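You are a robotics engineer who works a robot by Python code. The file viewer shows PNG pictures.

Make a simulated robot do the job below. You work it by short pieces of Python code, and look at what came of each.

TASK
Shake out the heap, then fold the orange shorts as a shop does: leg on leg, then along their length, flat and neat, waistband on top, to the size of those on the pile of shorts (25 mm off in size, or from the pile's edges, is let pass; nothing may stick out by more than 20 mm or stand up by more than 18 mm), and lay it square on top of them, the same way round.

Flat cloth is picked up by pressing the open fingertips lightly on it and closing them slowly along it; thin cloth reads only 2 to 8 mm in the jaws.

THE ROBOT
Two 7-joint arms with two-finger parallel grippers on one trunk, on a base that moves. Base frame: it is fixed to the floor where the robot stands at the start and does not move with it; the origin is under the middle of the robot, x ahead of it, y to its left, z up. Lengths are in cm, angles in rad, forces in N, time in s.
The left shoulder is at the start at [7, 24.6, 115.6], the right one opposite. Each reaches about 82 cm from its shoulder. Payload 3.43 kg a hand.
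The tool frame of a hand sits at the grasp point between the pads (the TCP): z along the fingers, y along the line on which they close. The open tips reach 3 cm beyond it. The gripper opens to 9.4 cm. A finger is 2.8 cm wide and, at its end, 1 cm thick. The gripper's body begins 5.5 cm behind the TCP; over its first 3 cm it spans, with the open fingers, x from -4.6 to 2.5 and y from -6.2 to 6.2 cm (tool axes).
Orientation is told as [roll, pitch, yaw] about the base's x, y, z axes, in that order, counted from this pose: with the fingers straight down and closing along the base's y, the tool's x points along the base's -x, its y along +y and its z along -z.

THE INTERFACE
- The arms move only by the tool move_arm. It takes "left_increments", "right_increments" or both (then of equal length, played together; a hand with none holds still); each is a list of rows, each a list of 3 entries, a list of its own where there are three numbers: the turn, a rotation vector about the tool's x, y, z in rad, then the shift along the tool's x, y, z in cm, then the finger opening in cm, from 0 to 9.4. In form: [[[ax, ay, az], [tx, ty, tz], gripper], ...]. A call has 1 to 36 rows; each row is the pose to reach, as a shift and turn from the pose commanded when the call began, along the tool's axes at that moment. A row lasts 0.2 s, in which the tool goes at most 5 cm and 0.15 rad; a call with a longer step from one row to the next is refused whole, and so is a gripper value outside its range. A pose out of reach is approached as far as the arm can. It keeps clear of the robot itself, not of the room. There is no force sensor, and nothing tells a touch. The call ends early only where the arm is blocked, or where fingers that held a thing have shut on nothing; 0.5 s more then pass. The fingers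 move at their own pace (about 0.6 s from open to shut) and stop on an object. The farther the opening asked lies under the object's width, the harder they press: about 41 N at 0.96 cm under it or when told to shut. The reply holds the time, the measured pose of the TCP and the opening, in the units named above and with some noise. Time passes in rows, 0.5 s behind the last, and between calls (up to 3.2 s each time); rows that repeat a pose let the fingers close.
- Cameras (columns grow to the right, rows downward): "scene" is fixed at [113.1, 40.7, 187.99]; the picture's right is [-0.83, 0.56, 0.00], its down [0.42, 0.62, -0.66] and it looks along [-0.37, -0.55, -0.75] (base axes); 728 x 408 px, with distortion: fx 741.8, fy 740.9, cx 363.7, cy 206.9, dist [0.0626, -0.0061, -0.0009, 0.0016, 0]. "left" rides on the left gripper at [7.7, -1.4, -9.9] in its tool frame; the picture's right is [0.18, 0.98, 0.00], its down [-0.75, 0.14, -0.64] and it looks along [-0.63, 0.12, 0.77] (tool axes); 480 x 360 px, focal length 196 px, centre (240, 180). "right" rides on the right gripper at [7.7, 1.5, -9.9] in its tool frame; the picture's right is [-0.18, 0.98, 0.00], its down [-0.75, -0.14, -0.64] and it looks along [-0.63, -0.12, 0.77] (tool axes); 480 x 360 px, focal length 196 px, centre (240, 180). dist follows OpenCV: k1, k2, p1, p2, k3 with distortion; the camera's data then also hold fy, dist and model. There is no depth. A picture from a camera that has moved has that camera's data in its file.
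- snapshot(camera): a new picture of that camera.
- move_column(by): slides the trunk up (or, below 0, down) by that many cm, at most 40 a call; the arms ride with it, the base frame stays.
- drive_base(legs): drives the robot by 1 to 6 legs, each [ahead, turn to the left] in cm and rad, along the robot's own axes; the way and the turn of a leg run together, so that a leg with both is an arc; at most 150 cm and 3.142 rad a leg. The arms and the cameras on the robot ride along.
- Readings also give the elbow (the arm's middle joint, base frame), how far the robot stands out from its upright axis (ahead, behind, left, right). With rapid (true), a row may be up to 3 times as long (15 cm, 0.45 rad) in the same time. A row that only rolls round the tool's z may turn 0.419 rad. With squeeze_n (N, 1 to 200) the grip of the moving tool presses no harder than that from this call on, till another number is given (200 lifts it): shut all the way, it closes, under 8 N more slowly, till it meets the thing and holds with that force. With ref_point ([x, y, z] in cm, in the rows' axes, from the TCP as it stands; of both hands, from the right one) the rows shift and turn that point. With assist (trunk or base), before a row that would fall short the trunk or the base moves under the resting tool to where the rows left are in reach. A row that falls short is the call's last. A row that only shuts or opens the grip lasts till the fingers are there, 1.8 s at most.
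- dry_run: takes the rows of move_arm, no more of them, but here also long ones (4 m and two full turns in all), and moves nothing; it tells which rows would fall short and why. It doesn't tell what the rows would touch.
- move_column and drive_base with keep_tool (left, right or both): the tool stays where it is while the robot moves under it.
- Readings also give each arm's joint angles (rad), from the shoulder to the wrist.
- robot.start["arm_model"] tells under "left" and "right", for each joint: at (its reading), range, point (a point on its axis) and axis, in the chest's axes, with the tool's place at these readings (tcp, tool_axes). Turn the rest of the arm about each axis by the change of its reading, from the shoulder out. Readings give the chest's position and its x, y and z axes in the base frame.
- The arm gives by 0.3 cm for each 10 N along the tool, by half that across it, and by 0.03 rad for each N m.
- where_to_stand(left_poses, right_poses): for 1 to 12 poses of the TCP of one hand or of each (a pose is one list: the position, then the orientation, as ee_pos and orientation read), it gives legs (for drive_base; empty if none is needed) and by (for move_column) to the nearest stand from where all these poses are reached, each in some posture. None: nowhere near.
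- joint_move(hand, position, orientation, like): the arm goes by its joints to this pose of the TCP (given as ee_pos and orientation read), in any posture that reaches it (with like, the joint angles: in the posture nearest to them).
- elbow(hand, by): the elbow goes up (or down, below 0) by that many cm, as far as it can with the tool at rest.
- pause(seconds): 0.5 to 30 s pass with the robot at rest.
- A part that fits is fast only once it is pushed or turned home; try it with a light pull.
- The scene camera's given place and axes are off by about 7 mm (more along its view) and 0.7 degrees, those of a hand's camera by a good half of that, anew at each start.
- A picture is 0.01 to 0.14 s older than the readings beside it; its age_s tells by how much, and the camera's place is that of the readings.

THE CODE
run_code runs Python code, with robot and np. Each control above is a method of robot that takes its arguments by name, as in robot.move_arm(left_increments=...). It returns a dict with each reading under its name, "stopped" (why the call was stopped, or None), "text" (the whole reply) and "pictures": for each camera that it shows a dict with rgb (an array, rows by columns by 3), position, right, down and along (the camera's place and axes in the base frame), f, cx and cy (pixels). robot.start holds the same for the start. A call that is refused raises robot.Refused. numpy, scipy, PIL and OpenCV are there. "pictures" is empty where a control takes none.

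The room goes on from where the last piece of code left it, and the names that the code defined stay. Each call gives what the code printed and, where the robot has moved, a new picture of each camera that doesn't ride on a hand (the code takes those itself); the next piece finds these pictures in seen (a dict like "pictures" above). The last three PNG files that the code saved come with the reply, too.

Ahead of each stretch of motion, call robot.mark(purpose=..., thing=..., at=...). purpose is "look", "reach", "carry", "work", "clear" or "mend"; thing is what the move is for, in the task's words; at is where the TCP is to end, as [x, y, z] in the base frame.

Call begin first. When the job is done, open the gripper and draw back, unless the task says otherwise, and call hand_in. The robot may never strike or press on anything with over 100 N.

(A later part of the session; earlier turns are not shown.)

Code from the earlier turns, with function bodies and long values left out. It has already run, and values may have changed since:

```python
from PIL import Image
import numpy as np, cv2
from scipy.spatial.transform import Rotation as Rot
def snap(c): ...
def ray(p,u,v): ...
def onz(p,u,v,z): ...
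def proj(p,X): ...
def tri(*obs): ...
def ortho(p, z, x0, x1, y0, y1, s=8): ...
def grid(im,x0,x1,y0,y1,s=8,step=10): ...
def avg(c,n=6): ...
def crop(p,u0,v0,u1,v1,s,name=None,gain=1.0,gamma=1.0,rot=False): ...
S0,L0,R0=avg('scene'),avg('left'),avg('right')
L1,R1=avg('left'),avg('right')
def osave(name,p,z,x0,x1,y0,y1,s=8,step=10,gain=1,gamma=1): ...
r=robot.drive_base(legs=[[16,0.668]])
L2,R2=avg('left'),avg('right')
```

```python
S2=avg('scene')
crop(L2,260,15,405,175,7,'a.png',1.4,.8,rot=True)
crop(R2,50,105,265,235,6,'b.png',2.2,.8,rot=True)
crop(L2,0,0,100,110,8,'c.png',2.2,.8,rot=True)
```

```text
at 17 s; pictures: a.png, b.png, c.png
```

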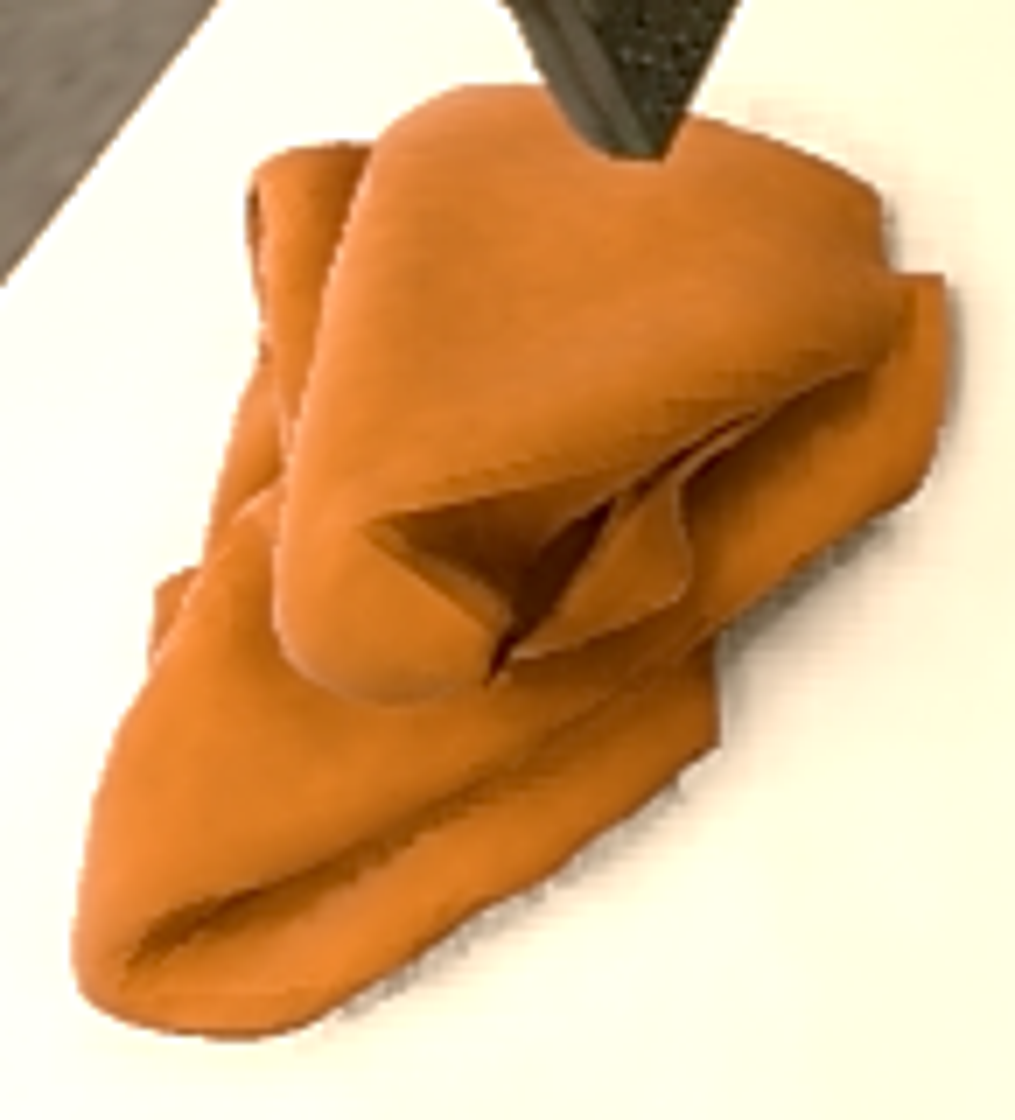

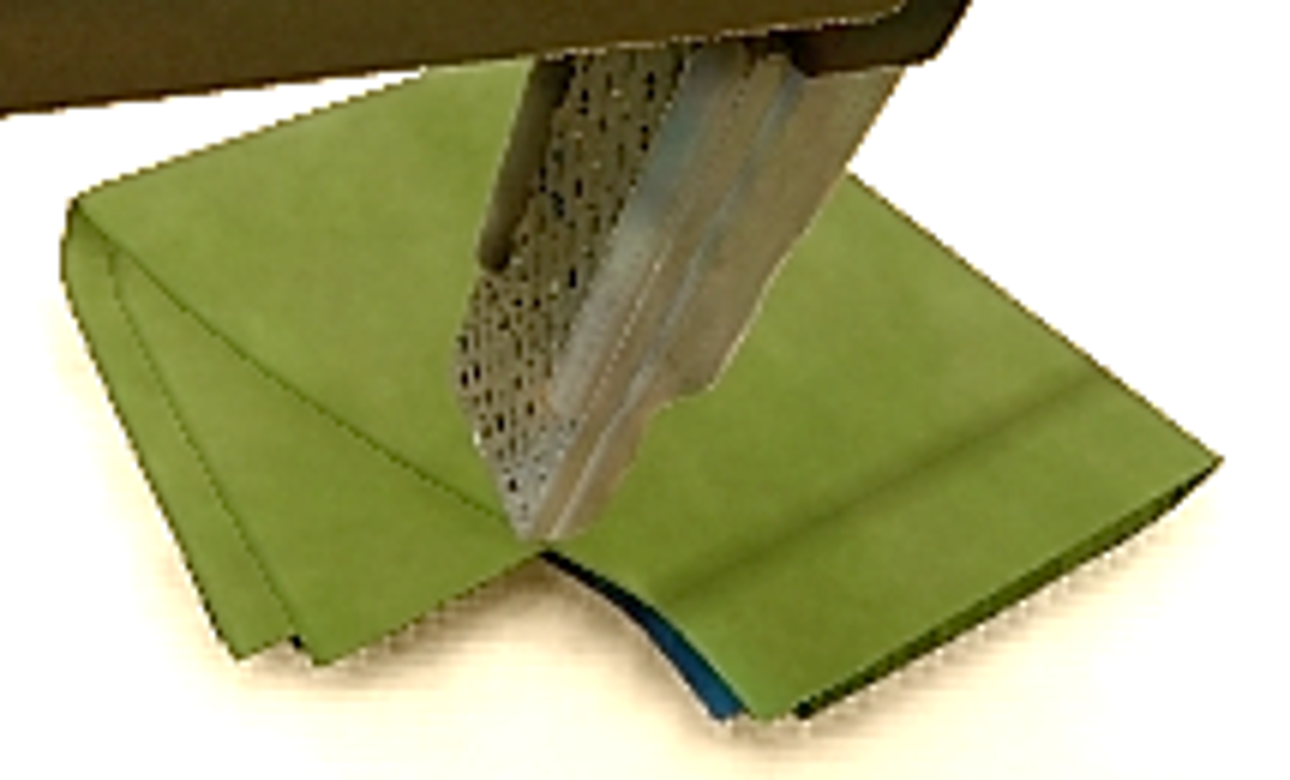

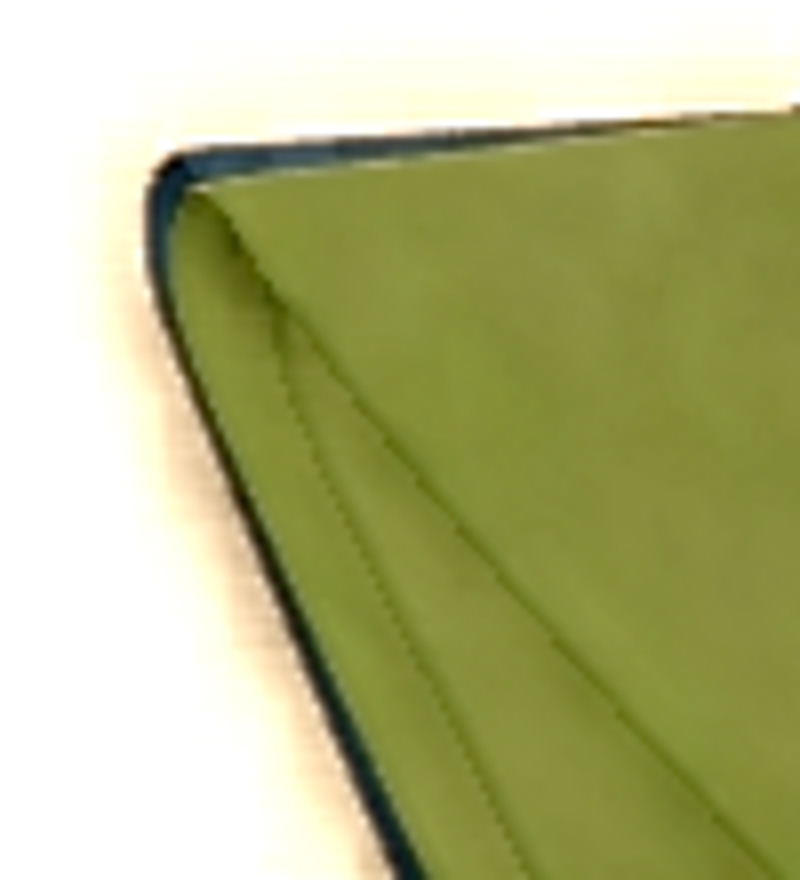

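```python
def rc(p,u1,v1,s): return lambda x,y:(p,u1-x/s,v1-y/s)
def nc(p,u0,v0,s): return lambda x,y:(p,u0+x/s,v0+y/s)
r2=rc(R2,265,235,6);l1=rc(L1,300,235,8);l2=rc(L2,100,110,8);r1=rc(R1,480,260,10);s0c=nc(S0,0,300,7)
print('waist side',tri(r2(760,720),l1(835,603)))
print('hem low',tri(r2(237,660),l1(408,672),r1(660,577)),tri(r2(237,660),l1(408,672),s0c(45,112)))
print('hem up',tri(r2(318,667),l1(470,655)))
print('fold left',tri(r2(75,200),l1(138,298),l2(195,185),r1(272,243)))
h2=rc(L2,405,175,7);h0=rc(L0,170,185,7);hs=nc(S0,260,175,6);h0=nc(L0,0,60,7)
print('peak corner',tri(h2(365,522),hs(298,150)))
print('peak corner2',tri(h2(490,685),hs(170,195)))
print('cornerA',tri(h2(718,745),hs(105,435)))
print('cornerB',tri(h2(945,275),hs(252,820)))
print('cornerC',tri(h0(392,123),hs(617,220)))
crop(S2,110,60,250,200,7,'a.png',2,.8)
crop(S0,460,40,640,260,5,'b.png',2,.8)
osave('c.png',R2,82.5,115,160,-65,-20,18,5,2,.8)
```

```text
waist side (array([133.83, -56.5 ,  87.81]), [0.24, 0.24])
hem low (array([124.46, -48.93,  80.92]), [0.48, 0.61, 0.15]) (array([123.93, -49.75,  82.79]), [0.38, 0.47, 0.25])
hem up (array([124.01, -53.61,  89.77]), [0.07, 0.07])
fold left (array([123.78, -29.95,  82.14]), [0.56, 0.4, 0.33, 0.38])
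peak corner (array([ 72.81, -36.17,  92.24]), [0.16, 0.16])
peak corner2 (array([ 75.88, -38.66,  89.86]), [0.2, 0.2])
cornerA (array([ 79.12, -38.02,  81.66]), [0.03, 0.03])
cornerB (array([ 82.48, -23.52,  81.72]), [0.05, 0.05])
cornerC (array([ 61.91, -35.33,  82.54]), [0.46, 0.46])
at 17 s; pictures: a.png, b.png, c.png
```

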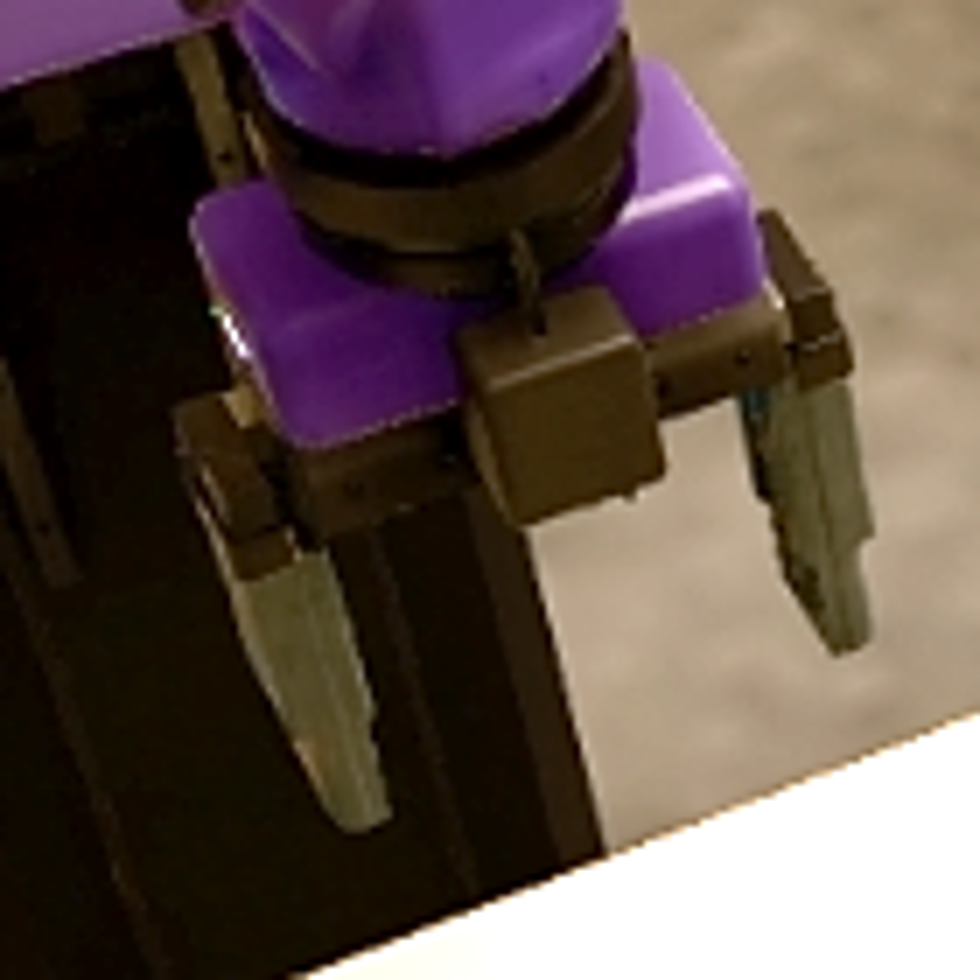

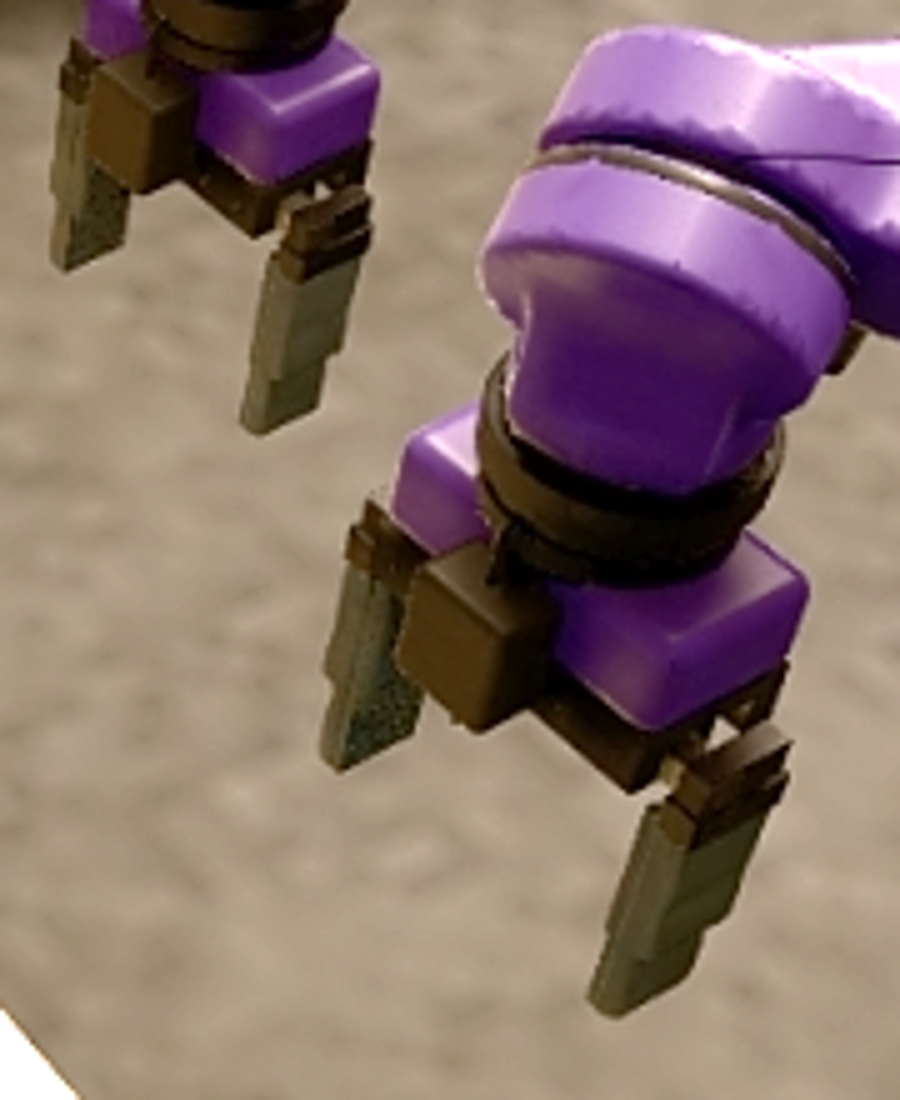

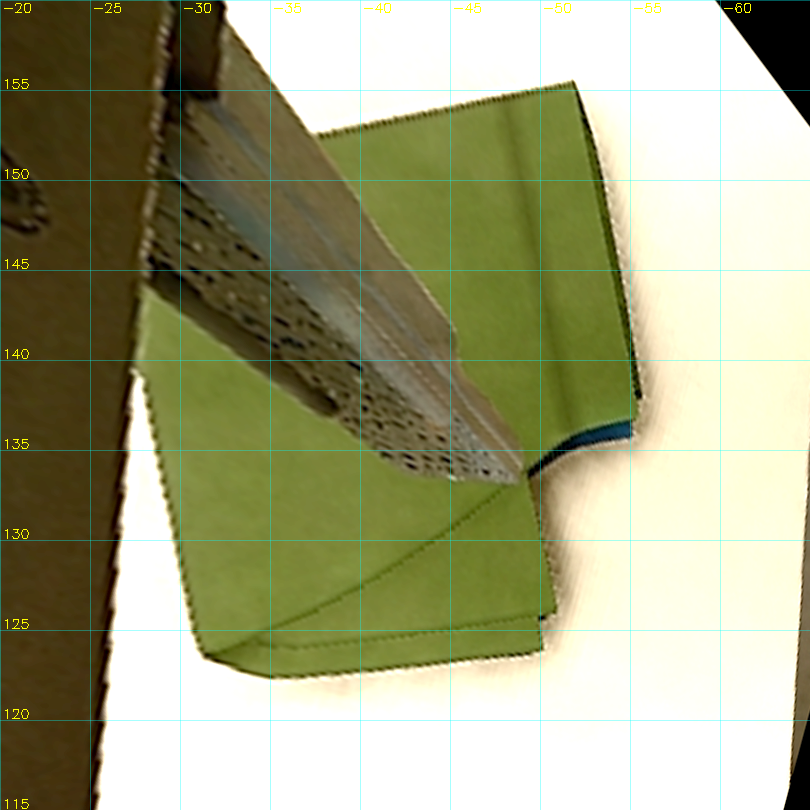

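```python
from scipy.optimize import least_squares
from scipy.ndimage import map_coordinates, gaussian_filter
R_base=np.diag([-1.,1,-1])
def Rtool(o): return Rot.from_euler('xyz',o).as_matrix()@R_base
def edgepts(p,A,B,n=40,w=9,minc=25):
    # table edge from A to B (3D), bright on the left-hand side decided by contrast
    g=gaussian_filter(p['rgb'].astype(float).mean(2),0.6);H,W=g.shape;out=[]
    A=np.array(A,float);B=np.array(B,float)
    for t in np.linspace(0,1,n):
        X=A+(B-A)*t
        if (X-p['position'])@p['along']<5: continue
        a=proj(p,X)[0];b=proj(p,X+(B-A)*.01)[0];d=(b-a)/np.linalg.norm(b-a);nr=np.array([-d[1],d[0]])
        C=np.array([100,-30,80.]);c=proj(p,X+(C-X)*.01)[0]
        if (c-a)@nr<0:nr=-nr
        if not(w+2<a[0]<W-w-2 and w+2<a[1]<H-w-2):continue
        s=np.arange(-w,w+.01,.1);q=a+s[:,None]*nr
        v=map_coordinates(g,[q[:,1]-.5,q[:,0]-.5],order=3)
        if v[-1]<120 or v[-1]-v.min()<minc:continue
        top=np.median(v[-15:]);dv=np.gradient(v)
        # innermost strong rise
        cand=[i for i in range(3,len(s)-3) if dv[i]>=dv[i-1] and dv[i]>dv[i+1] and dv[i]>0.9]
        if not cand:continue
        out.append(q[cand[-1]])
    return np.array(out)
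fr=([49,-59.9,80],[165,-67,80]);en=([47.7,-58,80],[52.2,6,80])
E=[]
views=[('scene',S0),('left',L0),('right',R0),('left',L1),('right',R1),('left',L2),('right',R2)]
vis=[]
for c,p in views:
    im=p['rgb'].copy()
    im=cv2.resize(im,None,fx=2,fy=2)
    for k,ab in enumerate([fr,en]):
        q=edgepts(p,*ab,n=60)
        if len(q)>3:
            E.append((c,p,k,q))
            for a in q: cv2.circle(im,(int(a[0]*2),int(a[1]*2)),2,(255,0,0),-1)
    vis.append(cv2.resize(im,(640,480)))
vis+= [vis[0]*0]*2
Image.fromarray(np.vstack([np.hstack(vis[i*3:i*3+3]) for i in range(3)])).save('a.png')
```

```text
at 17 s; pictures: a.png
```

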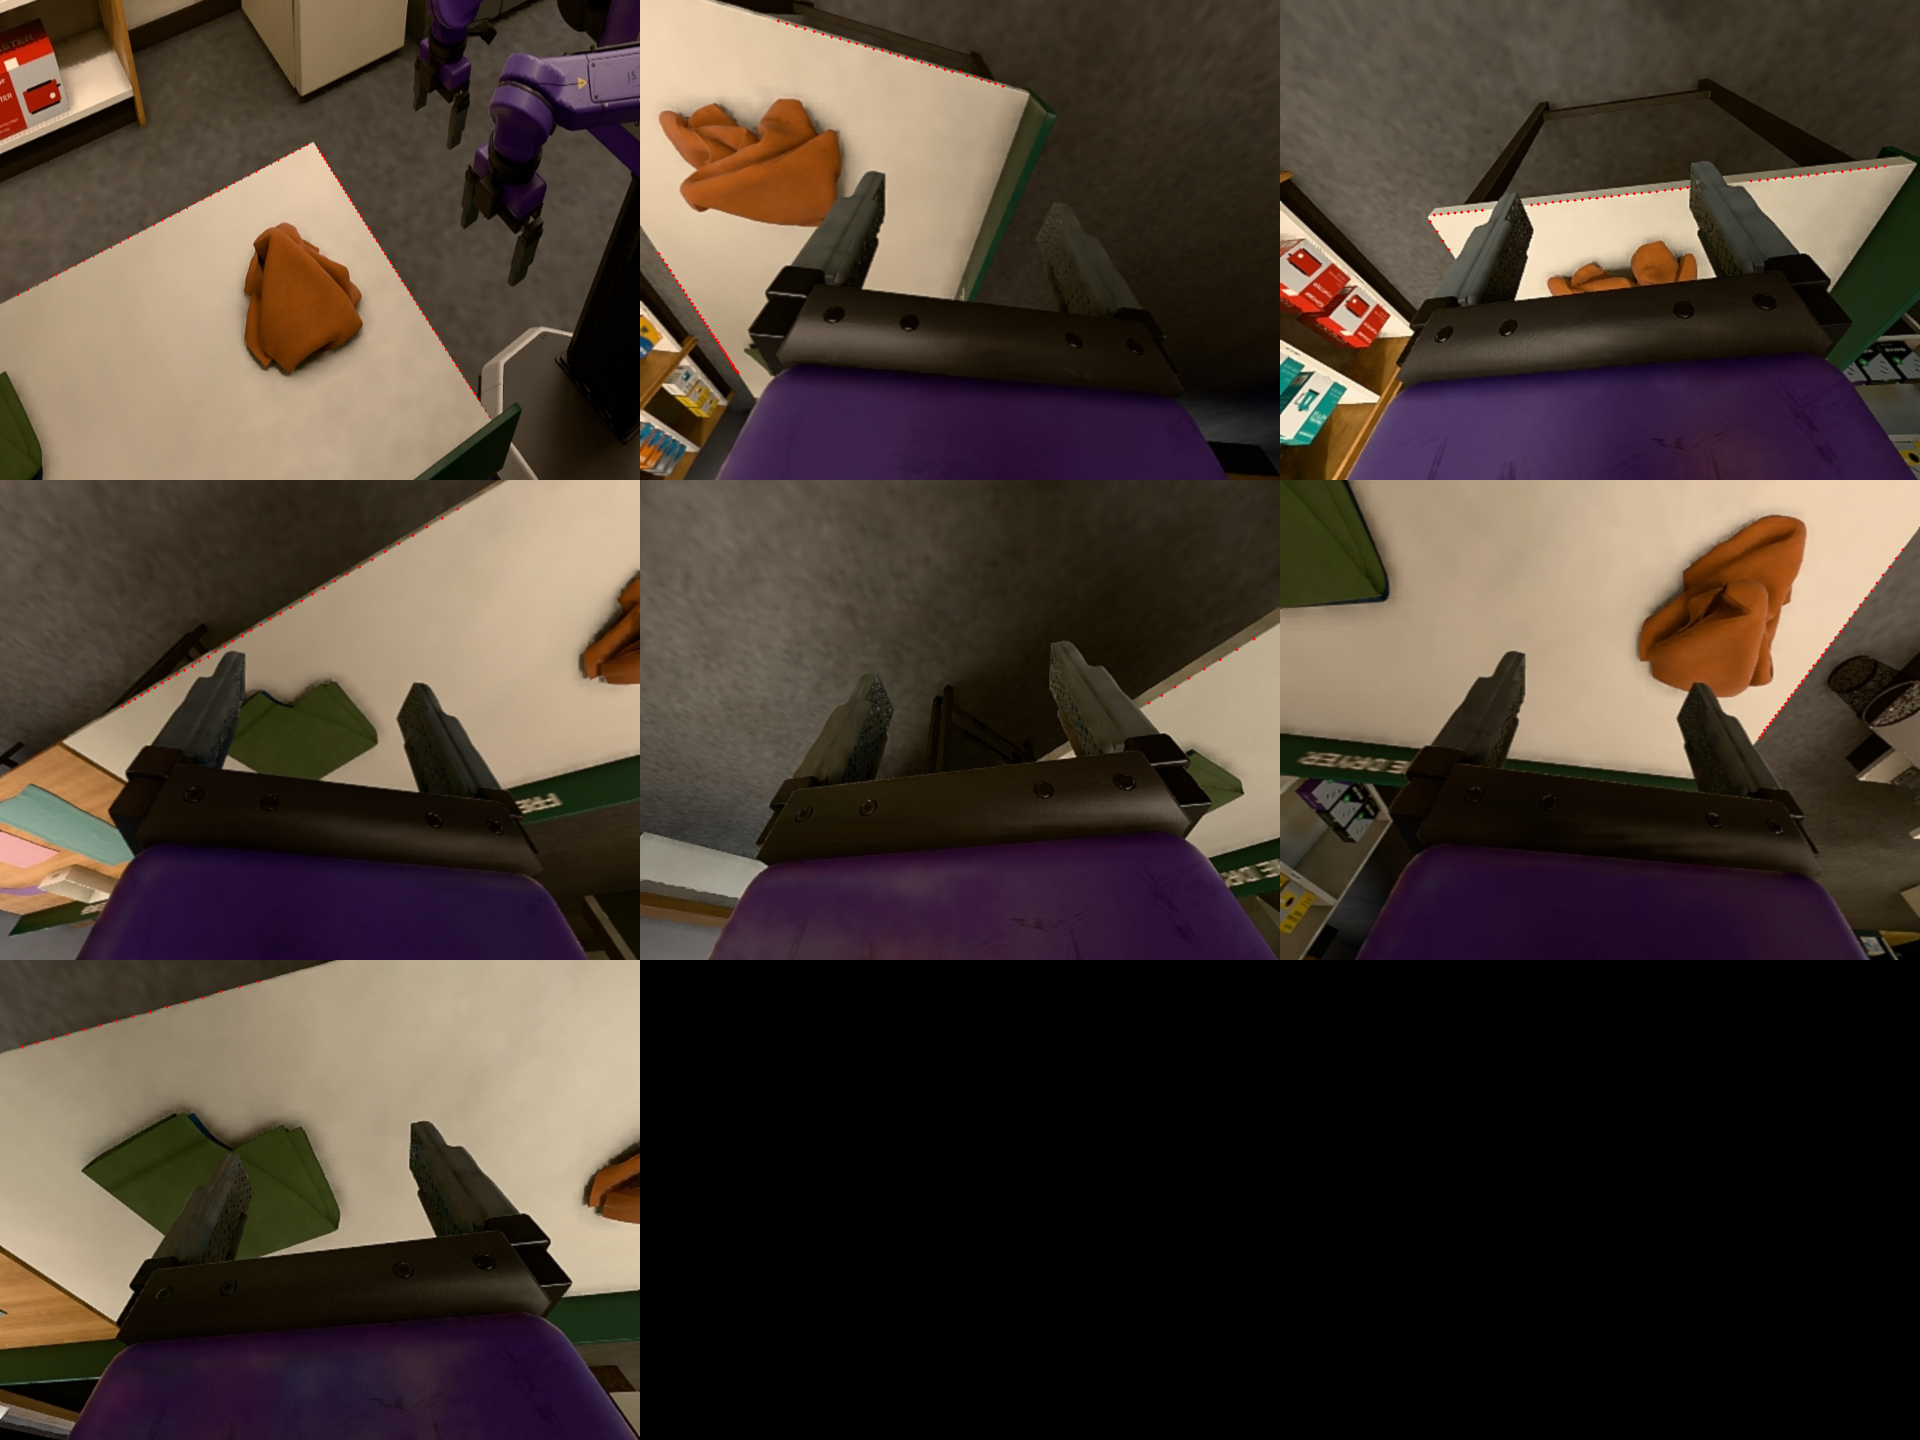

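```python
def corr(p,c6):
    M=np.array([p['right'],p['down'],p['along']]).T
    U,_,Vt=np.linalg.svd(M);M=U@Vt
    M2=M@Rot.from_rotvec(c6[:3]).as_matrix()
    q=dict(p);q['position']=p['position']+M@c6[3:];q['right'],q['down'],q['along']=M2.T;return q
def tp(pos,o,t): return np.array(pos)+Rtool(o)@np.array(t)
tips=[(tp([37.75,-30.41,103.32],[.002,.002,-.002],[0,-4.7,3]),(460+95/5,40+257.5/5)),
(tp([37.75,-30.41,103.32],[.002,.002,-.002],[0,5.7,3]),(460+289.5/5,40+422/5)),
(tp([53.98,-.16,114.18],[0,-.002,0],[0,-4.7,3]),(460+377/5,40+753.5/5)),
(tp([53.98,-.16,114.18],[0,-.002,0],[0,5.7,3]),(460+652/5,40+999/5)),
(tp([90.96,-36.67,114.17],[-.002,0,1.494],[-1.3,-5.2,3]),(110+368/7,60+827/7)),
(tp([90.96,-36.67,114.17],[-.002,0,1.494],[-1.3,5.2,3]),(110+853/7,60+651/7))]
cn={id(S0):'scene',id(S2):'scene',id(L0):'left',id(L1):'left',id(L2):'left',id(R0):'right',id(R1):'right',id(R2):'right'}
PTS=[[r2(760,720),l1(835,603)],[r2(237,660),l1(408,672),r1(660,577),s0c(45,112)],[r2(318,667),l1(470,655)],[r2(75,200),l1(138,298),l2(195,185),r1(272,243)],
[h2(365,522),hs(298,150)],[h2(490,685),hs(170,195)],[h2(718,745),hs(105,435)],[h2(945,275),hs(252,820)],[h0(392,123),hs(617,220)]]
X0=np.array([tri(*o)[0] for o in PTS])
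ci={'scene':0,'left':6,'right':12}
def res(x):
    C={c:x[i:i+6] for c,i in ci.items()};z,cx,cy,th=x[18:22];X=x[22:].reshape(-1,3);r=[]
    for c,p,k,q in E:
        pc=corr(p,C[c]);a=th if k==0 else th+np.pi/2;d=np.array([np.cos(a),np.sin(a),0]);O=np.array([cx,cy,z])
        n=np.cross(d,O-pc['position']);n/=np.linalg.norm(n)
        r+=[ray(pc,*uv)[1]@n*p['f']/(0.5*np.sqrt(len(q)/3)) for uv in q]
    ps=corr(S0,C['scene'])
    for X_,uv in tips: r+=list((proj(ps,X_)[0]-uv)/1.2)
    for o,Xi in zip(PTS,X):
        for p,u,v in o: r+=list((proj(corr(p,C[cn[id(p)]]),Xi)[0]-[u,v])/0.8)
    r+=list(C['scene']/np.array([.008]*3+[.5,.5,.9]))
    for c in['left','right']: r+=list(C[c]/np.array([.005]*3+[.25]*3))
    return np.array(r)
x0=np.r_[np.zeros(18),80,47.5,-59.8,-.064,X0.ravel()]
sol=least_squares(res,x0,loss='soft_l1',x_scale='jac')
x=sol.x;cov=np.linalg.inv(sol.jac.T@sol.jac)
np.set_printoptions(precision=3,suppress=True,linewidth=150)
print(sol.cost,x[:18].reshape(3,6),x[18:22],np.sqrt(np.diag(cov))[18:22]);print(x[22:].reshape(-1,3))
CAL={c:x[i:i+6].copy() for c,i in ci.items()}
print([ (proj(corr(S0,CAL['scene']),X_)[0]-uv).round(1) for X_,uv in tips])
```

```text
11.04145038113683 [[-0.005 -0.004 -0.007  0.112 -0.201  0.592]
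 [ 0.009 -0.002 -0.002 -0.282 -0.208 -0.303]
 [-0.002 -0.    -0.006 -0.104  0.058 -0.067]] [ 79.874  48.095 -59.862  -0.057] [0.195 0.151 0.194 0.002]
[[136.708 -55.296  83.196]
 [124.34  -49.681  81.479]
 [125.893 -51.15   83.611]
 [123.681 -30.798  82.526]
 [ 72.964 -36.549  91.359]
 [ 76.043 -39.1    88.809]
 [ 79.308 -38.516  80.342]
 [ 82.743 -23.765  80.715]
 [ 61.815 -36.631  80.997]]
[array([-0. ,  0.3]), array([-0.6, -0.1]), array([0.3, 0. ]), array([-0.5, -0.4]), array([ 0.7, -0.6]), array([ 0.1, -0.3])]
at 17 s; pictures: none, as the robot has not moved
```

```python
def enh(p,u0,v0,u1,v1,s,name,rot=False,sig=4,k=4):
    a=p['rgb'][v0:v1,u0:u1].astype(float)
    m=((a[...,0]>1.5*a[...,1])&(a[...,0]>2.2*a[...,2])).astype(float)
    g=np.log(a[...,0]+a[...,1]+5)
    bl=gaussian_filter(g*m,sig)/(gaussian_filter(m,sig)+1e-6)
    h=np.clip(.55+k*(g-bl),0,1)*m+(1-m)
    im=Image.fromarray((h*255).astype(np.uint8)).resize((int((u1-u0)*s),int((v1-v0)*s)),Image.BICUBIC)
    if rot: im=im.rotate(180)
    im.save(name)
L2=avg('left',16);S2=avg('scene',16)
enh(L2,260,15,405,175,7,'a.png',True)
enh(L0,0,60,170,185,7,'b.png')
enh(S2,260,175,430,330,6,'c.png')
```

```text
at 17 s; pictures: a.png, b.png, c.png
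```

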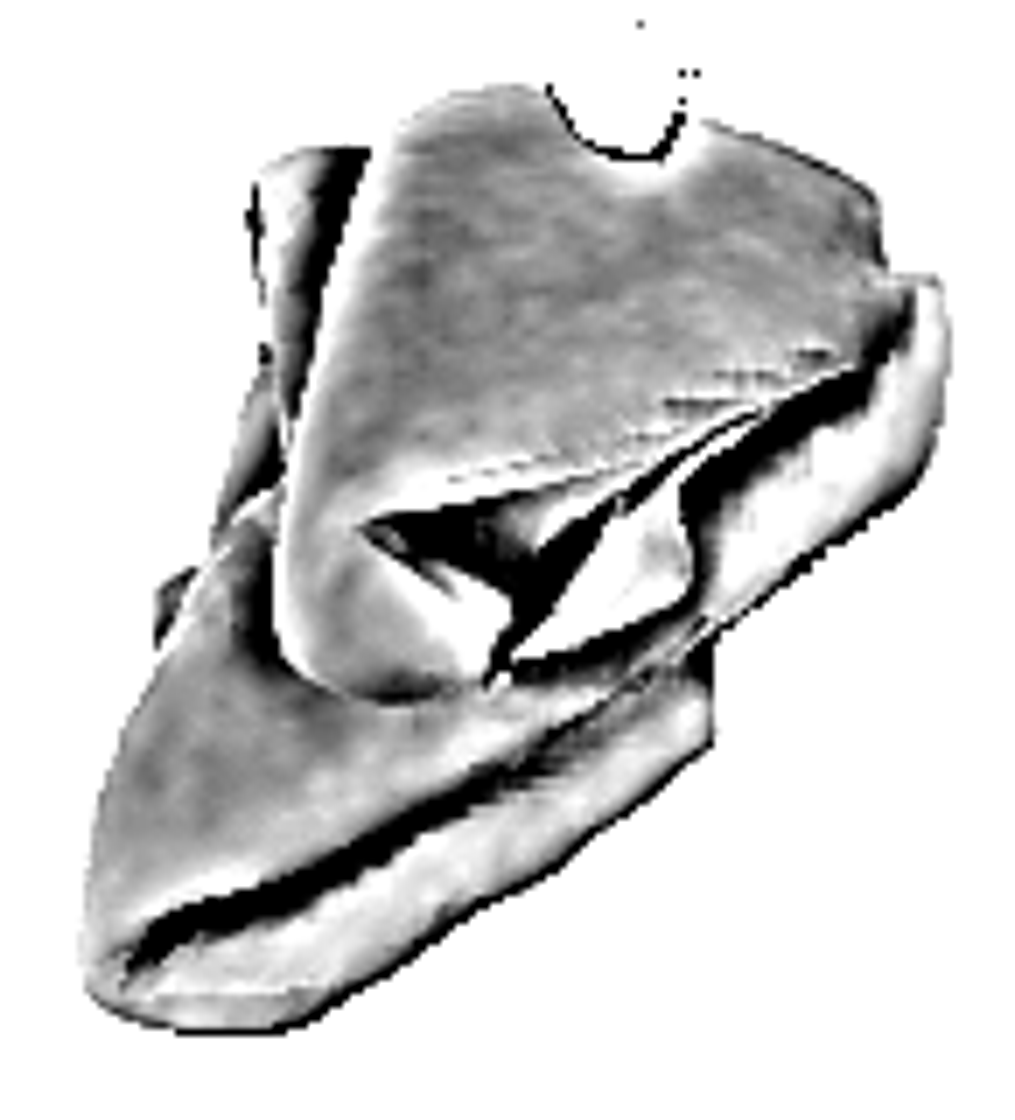

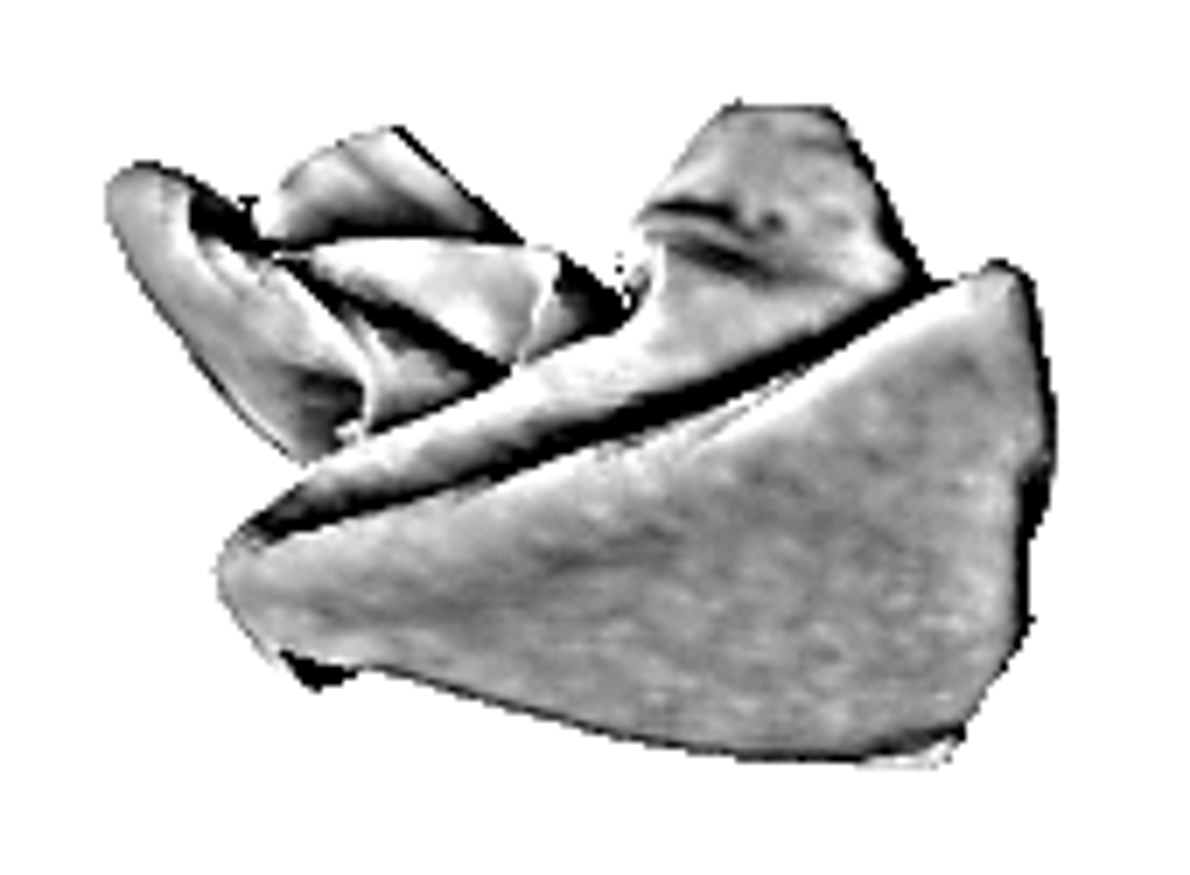

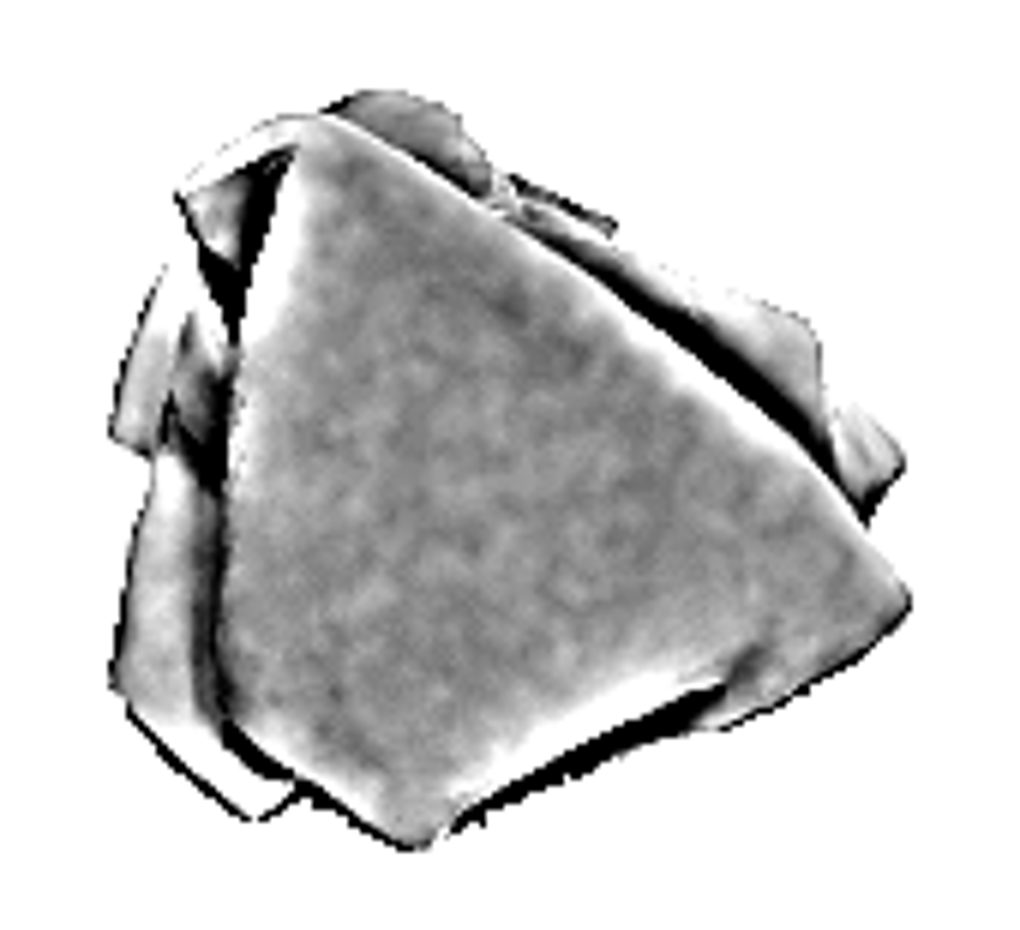

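```python
def cal(p,c): return corr(p,CAL[c])
def ortho(p,z,x0,x1,y0,y1,s=8):
    # picture as seen by the robot at the table's front: right=+x, up=+y
    xs=x0+(np.arange(int((x1-x0)*s))+.5)/s;ys=y1-(np.arange(int((y1-y0)*s))+.5)/s
    X,Y=np.meshgrid(xs,ys)
    P=np.stack([X.ravel(),Y.ravel(),np.full(X.size,z)],-1)
    uv=proj(p,P).astype(np.float32)-.5
    uv[((P-p['position'])@p['along'])<1]=-100
    uv=uv.reshape(X.shape+(2,))
    return cv2.remap(np.ascontiguousarray(p['rgb']),uv[...,0],uv[...,1],cv2.INTER_CUBIC)
def grid(im,x0,x1,y0,y1,s=8,step=10):
    im=im.copy();ov=im.copy()
    for x in range(int(np.ceil(x0/step)*step),int(x1)+1,step):
        c=int((x-x0)*s);cv2.line(ov,(c,0),(c,im.shape[0]),(0,200,255),1)
    for y in range(int(np.ceil(y0/step)*step),int(y1)+1,step):
        r=int((y1-y)*s);cv2.line(ov,(0,r),(im.shape[1],r),(0,200,255),1)
    im=cv2.addWeighted(ov,.3,im,.7,0)
    for x in range(int(np.ceil(x0/step)*step),int(x1)+1,step): cv2.putText(im,str(x),(int((x-x0)*s)+2,12),0,.42,(0,80,255),1)
    for y in range(int(np.ceil(y0/step)*step),int(y1)+1,step): cv2.putText(im,str(y),(2,int((y1-y)*s)-2),0,.42,(0,80,255),1)
    return im
def oim(p,z,x0,x1,y0,y1,s=8,step=10,gain=1.25,gamma=.85):
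    im=ortho(p,z,x0,x1,y0,y1,s);im=(np.clip(im/255*gain,0,1)**gamma*255).astype(np.uint8)
    return grid(im,x0,x1,y0,y1,s,step)
def sv(name,*ims): Image.fromarray(np.hstack(ims)).save(name)
box=(54,76,-50,-24)
sv('a.png',oim(cal(L0,'left'),81,*box,22,2),oim(cal(R0,'right'),81,*box,22,2),oim(cal(S2,'scene'),81,*box,22,2))
crop(R0,190,170,320,230,9,'b.png',1.3,.85)
```

```text
at 17 s; pictures: a.png, b.png
```

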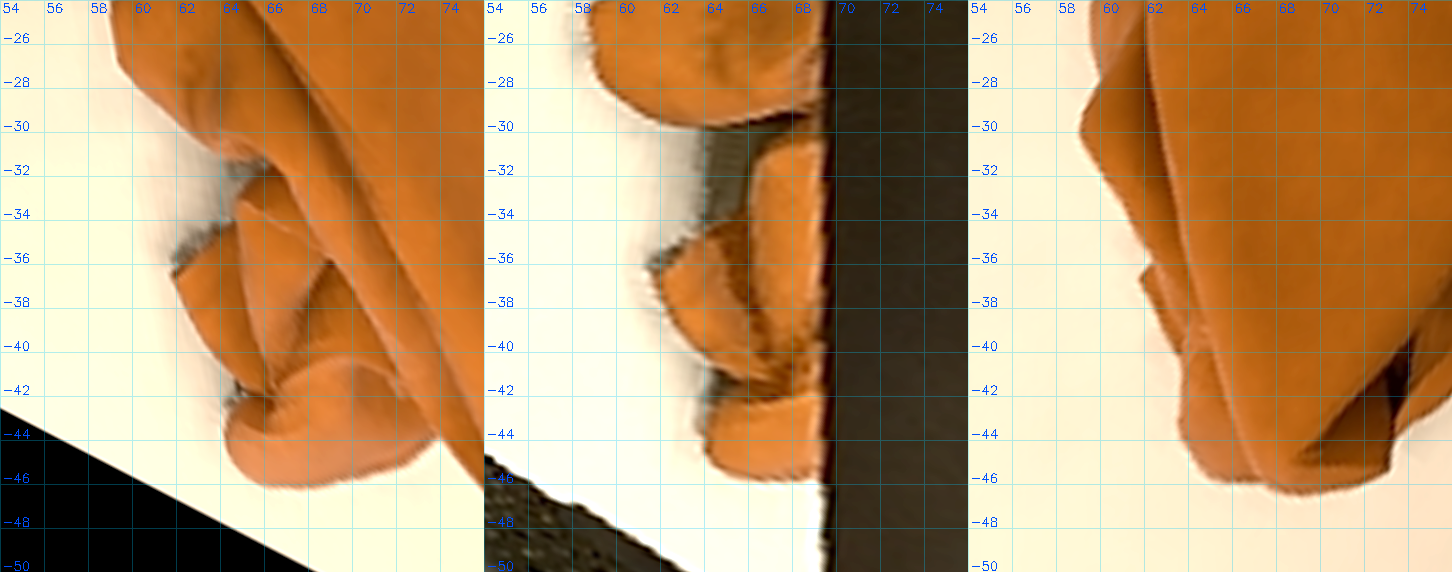

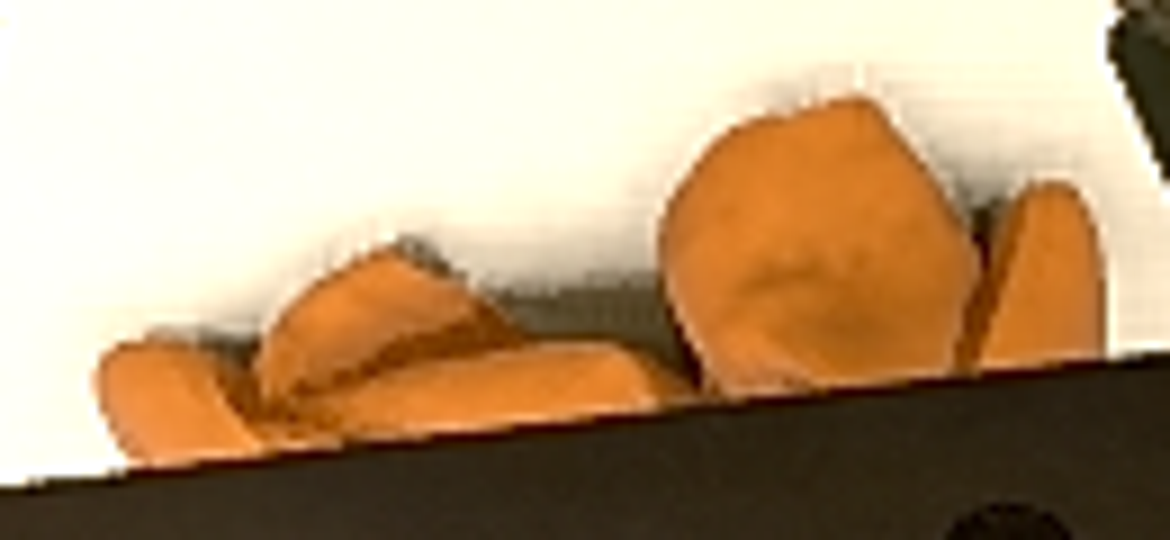

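```python
from scipy.spatial.transform import Slerp
from scipy.interpolate import PchipInterpolator
ZT=79.9
CMD={}
last=r
def sync(r,hands=('left','right')):
    for h in hands:
        g=CMD[h][2] if h in CMD else r[h+'_grip_width']
        CMD[h]=[np.array(r[h+'_ee_pos'],float),Rtool(r[h+'_orientation']),g]
sync(r)
def RT(yaw,tilt=0,roll=0):
    # yaw of the hand; tilt>0 leans the fingers forward (away from the camera side); roll leans them sideways
    return Rot.from_euler('z',yaw).as_matrix()@Rot.from_euler('y',-tilt).as_matrix()@Rot.from_euler('x',roll).as_matrix()@R_base
def tip2tcp(t,R): return np.array(t,float)-3*R[:,2]
def tipof(h): return CMD[h][0]+3*CMD[h][1][:,2]
def path(h,wps,n=None,v=4.0,w=0.12,ease=True):
    # wps: list of (tip position, R or None, grip or None); a smooth path through them
    P=[tipof(h)];Rs=[CMD[h][1]];G=[CMD[h][2]]
    for t,R,g in wps:
        P.append(np.array(t,float));Rs.append(Rs[-1] if R is None else R);G.append(G[-1] if g is None else g)
    P=np.array(P);rr=Rot.from_matrix(np.array(Rs))
    T=np.array([tip2tcp(p,R) for p,R in zip(P,Rs)])
    d=np.maximum(np.maximum(np.linalg.norm(np.diff(T,axis=0),axis=1)/v,(rr[1:]*rr[:-1].inv()).magnitude()/w),1e-3)
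    s=np.r_[0,np.cumsum(d)]
    if n is None: n=max(1,int(np.ceil(s[-1]+(1.5 if ease else 0))))
    t=np.arange(1,n+1)/n
    if ease and n>3:
        vv=np.ones(n);vv[0]=.55;vv[-1]=.35;vv[-2]=.75;t=np.cumsum(vv)/vv.sum()
    u=np.clip(t*s[-1],0,s[-1])
    pp=PchipInterpolator(s,P)(u) if len(P)>2 else P[0]+np.outer(u/s[-1],P[1]-P[0])
    RR=Slerp(s,rr)(u).as_matrix();gg=np.interp(u,s,G)
    return [(tip2tcp(p,R),R,float(g)) for p,R,g in zip(pp,RR,gg)]
def rows(h,poses):
    p0,R0,_=CMD[h]
    return [[Rot.from_matrix(R0.T@R).as_rotvec().tolist(),(R0.T@(p-p0)).tolist(),float(np.clip(g,0,9.4))] for p,R,g in poses]
def brief(r):
    s=f"t={r.get('clock')} stopped={r['stopped']}"
    for h in('left','right'):
        R=Rtool(r[h+'_orientation']);e=np.array(r[h+'_ee_pos'])
        s+=f"\n {h}: tip {(e+3*R[:,2]).round(2)} err {(e-CMD[h][0]).round(2)} rot {Rot.from_matrix(R@CMD[h][1].T).magnitude():.3f} grip {r[h+'_grip_width']} q {r[h+'_joint angles']} elbow {r[h+'_elbow']}"
    known={'stopped','text','clock','pictures','stands out','chest axes','chest position','robot x, y, heading','trunk travel left (down, up)'}
    for k in r:
        if k not in known and not k.startswith(('left_','right_')): s+=f"\n {k}: {r[k]}"
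    print(s,'\n base',r['robot x, y, heading'],'chest z',r['chest position'][2])
def go(left=None,right=None,dry=False,quiet=False,**kw):
    global last
    a={}
    if left is not None and right is not None:
        n=max(len(left),len(right));left=left+[left[-1]]*(n-len(left));right=right+[right[-1]]*(n-len(right))
    if left is not None:a['left_increments']=rows('left',left)
    if right is not None:a['right_increments']=rows('right',right)
    if dry:
        r=robot.dry_run(**a);print(r['text']);return r
    r=robot.move_arm(**a,**kw);last=r
    for h,p in(('left',left),('right',right)):
        if p is not None: CMD[h]=list(p[-1])
    if not quiet: brief(r)
    if r['stopped'] or any(np.linalg.norm(np.array(r[h+'_ee_pos'])-CMD[h][0])>1.5 for h in CMD):
        print('!! off the plan:',r['text']);sync(r)
    return r
def both(lw,rw,**kw):
    n=max(len(path('left',lw,**kw)),len(path('right',rw,**kw)))
    return dict(left=path('left',lw,n=n,**kw),right=path('right',rw,n=n,**kw))
def look(c,n=4): return cal(avg(c,n),c)
Rg=RT(0.47,0.25)
pl=path('left',[([70,-38,103],RT(0.75,0.18),7),([59.8,-38.9,91],Rg,6)])
d=go(left=pl,dry=True)
```

```text
every row is in reach
at 17 s; pictures: scene
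```

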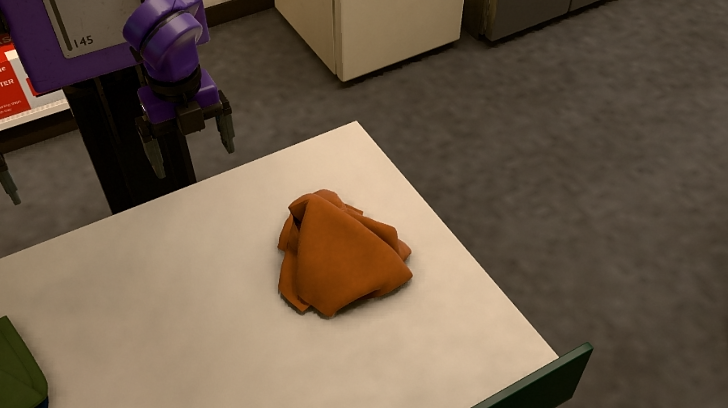

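```python
robot.mark(purpose='reach',thing='orange shorts (waistband corner)',at=[62,-38,83])
r=go(left=pl)
L3=look('left');S3=look('scene')
crop(L3,0,0,480,360,2.5,'a.png',1.2,.85,rot=True)
sv('b.png',oim(L3,81,*box,26,2),oim(L3,80,*box,26,2))
```

```text
t=20.0 stopped=None
 left: tip [ 59.77 -39.03  91.09] err [-0.03 -0.13  0.09] rot 0.002 grip 6.08 q [2.496, 0.995, 0.344, 1.909, -0.806, -1.016, -0.302] elbow [40.0, -67.8, 127.1]
 right: tip [119.93 -55.25 100.34] err [-0.01 -0.05  0.02] rot 0.002 grip 9.4 q [2.962, -0.319, -0.312, 2.269, 0.749, -0.998, -0.332] elbow [104.2, -77.1, 142.4]
 left joints allow a turn about the tool's z of: [2.793, -4.712] 
 base [86.97, -90.5, 1.497] chest z 115.53
at 20 s; pictures: scene, a.png, b.png
```

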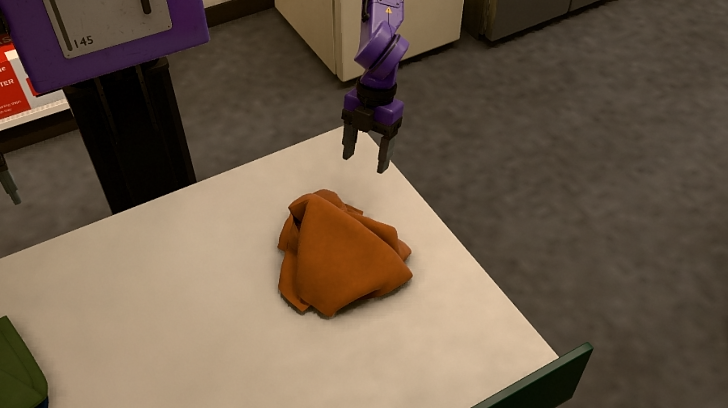

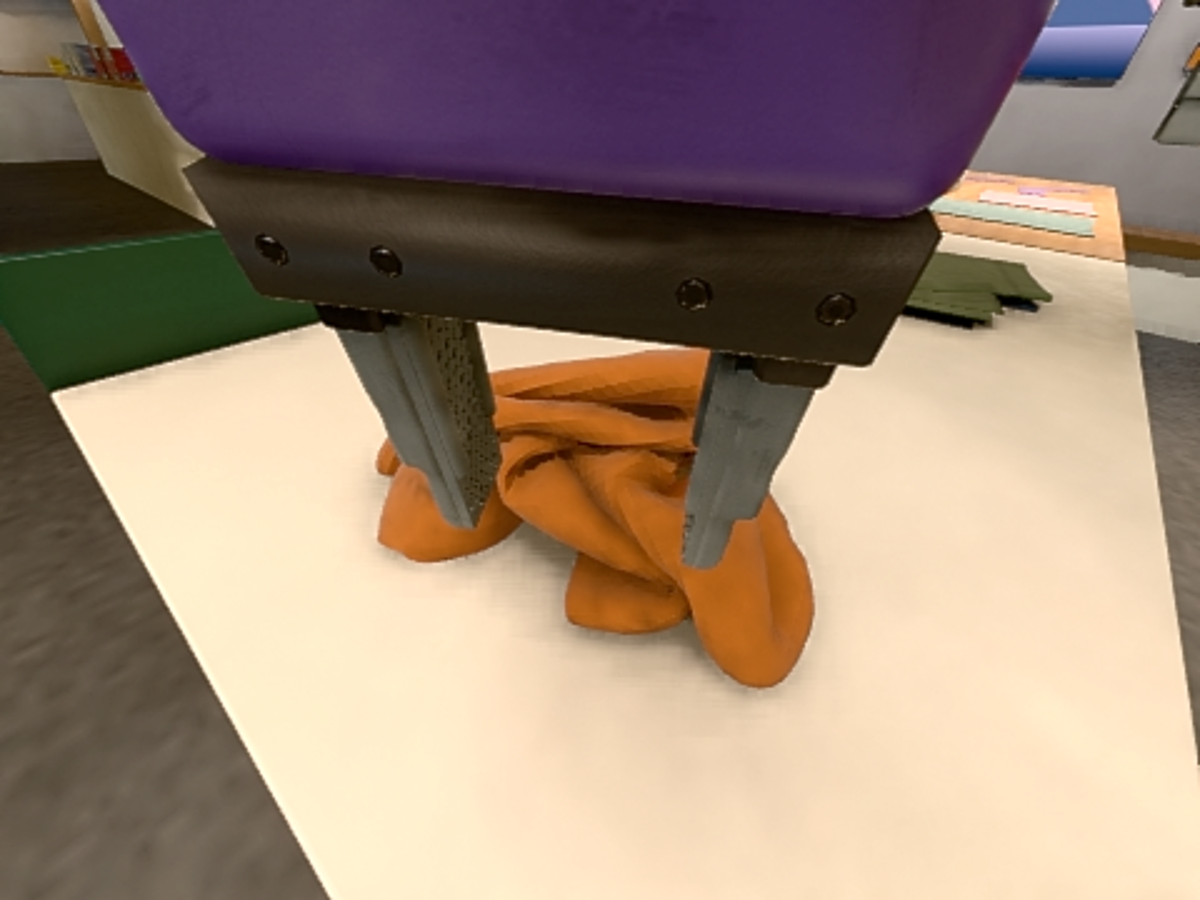

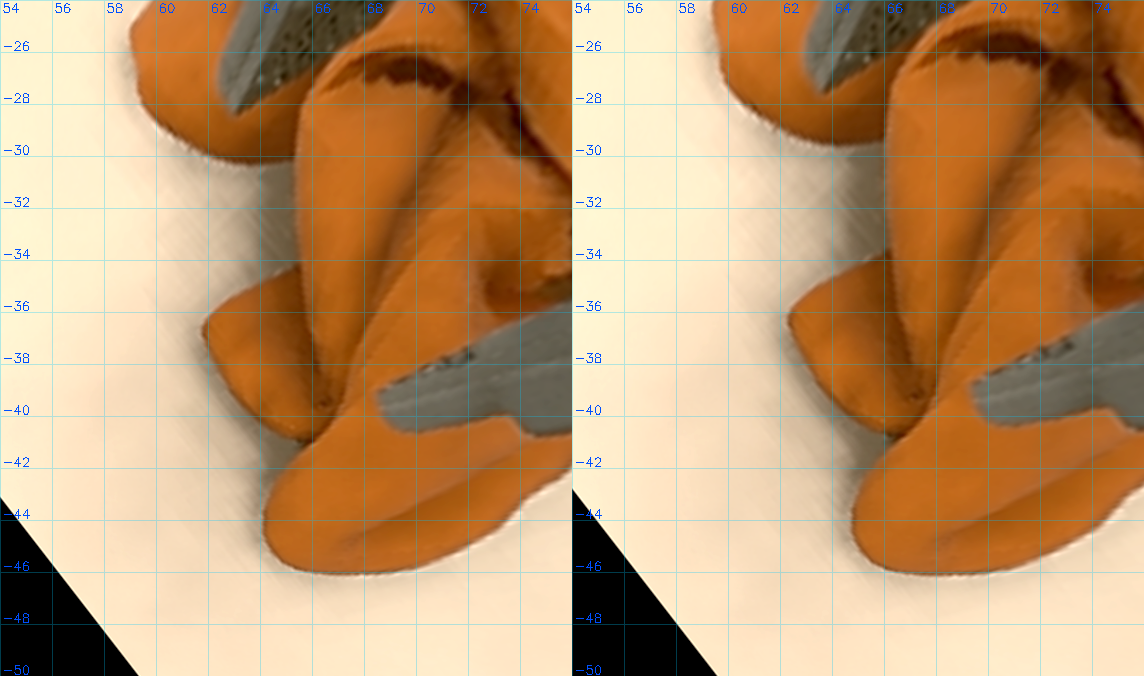

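```python
L3=look('left',12)
crop(L3,145,75,335,225,6,'a.png',1.3,.85,rot=True)
enh(L3,145,75,335,225,6,'b.png',True,4,3)
```

```text
at 20 s; pictures: a.png, b.png
```

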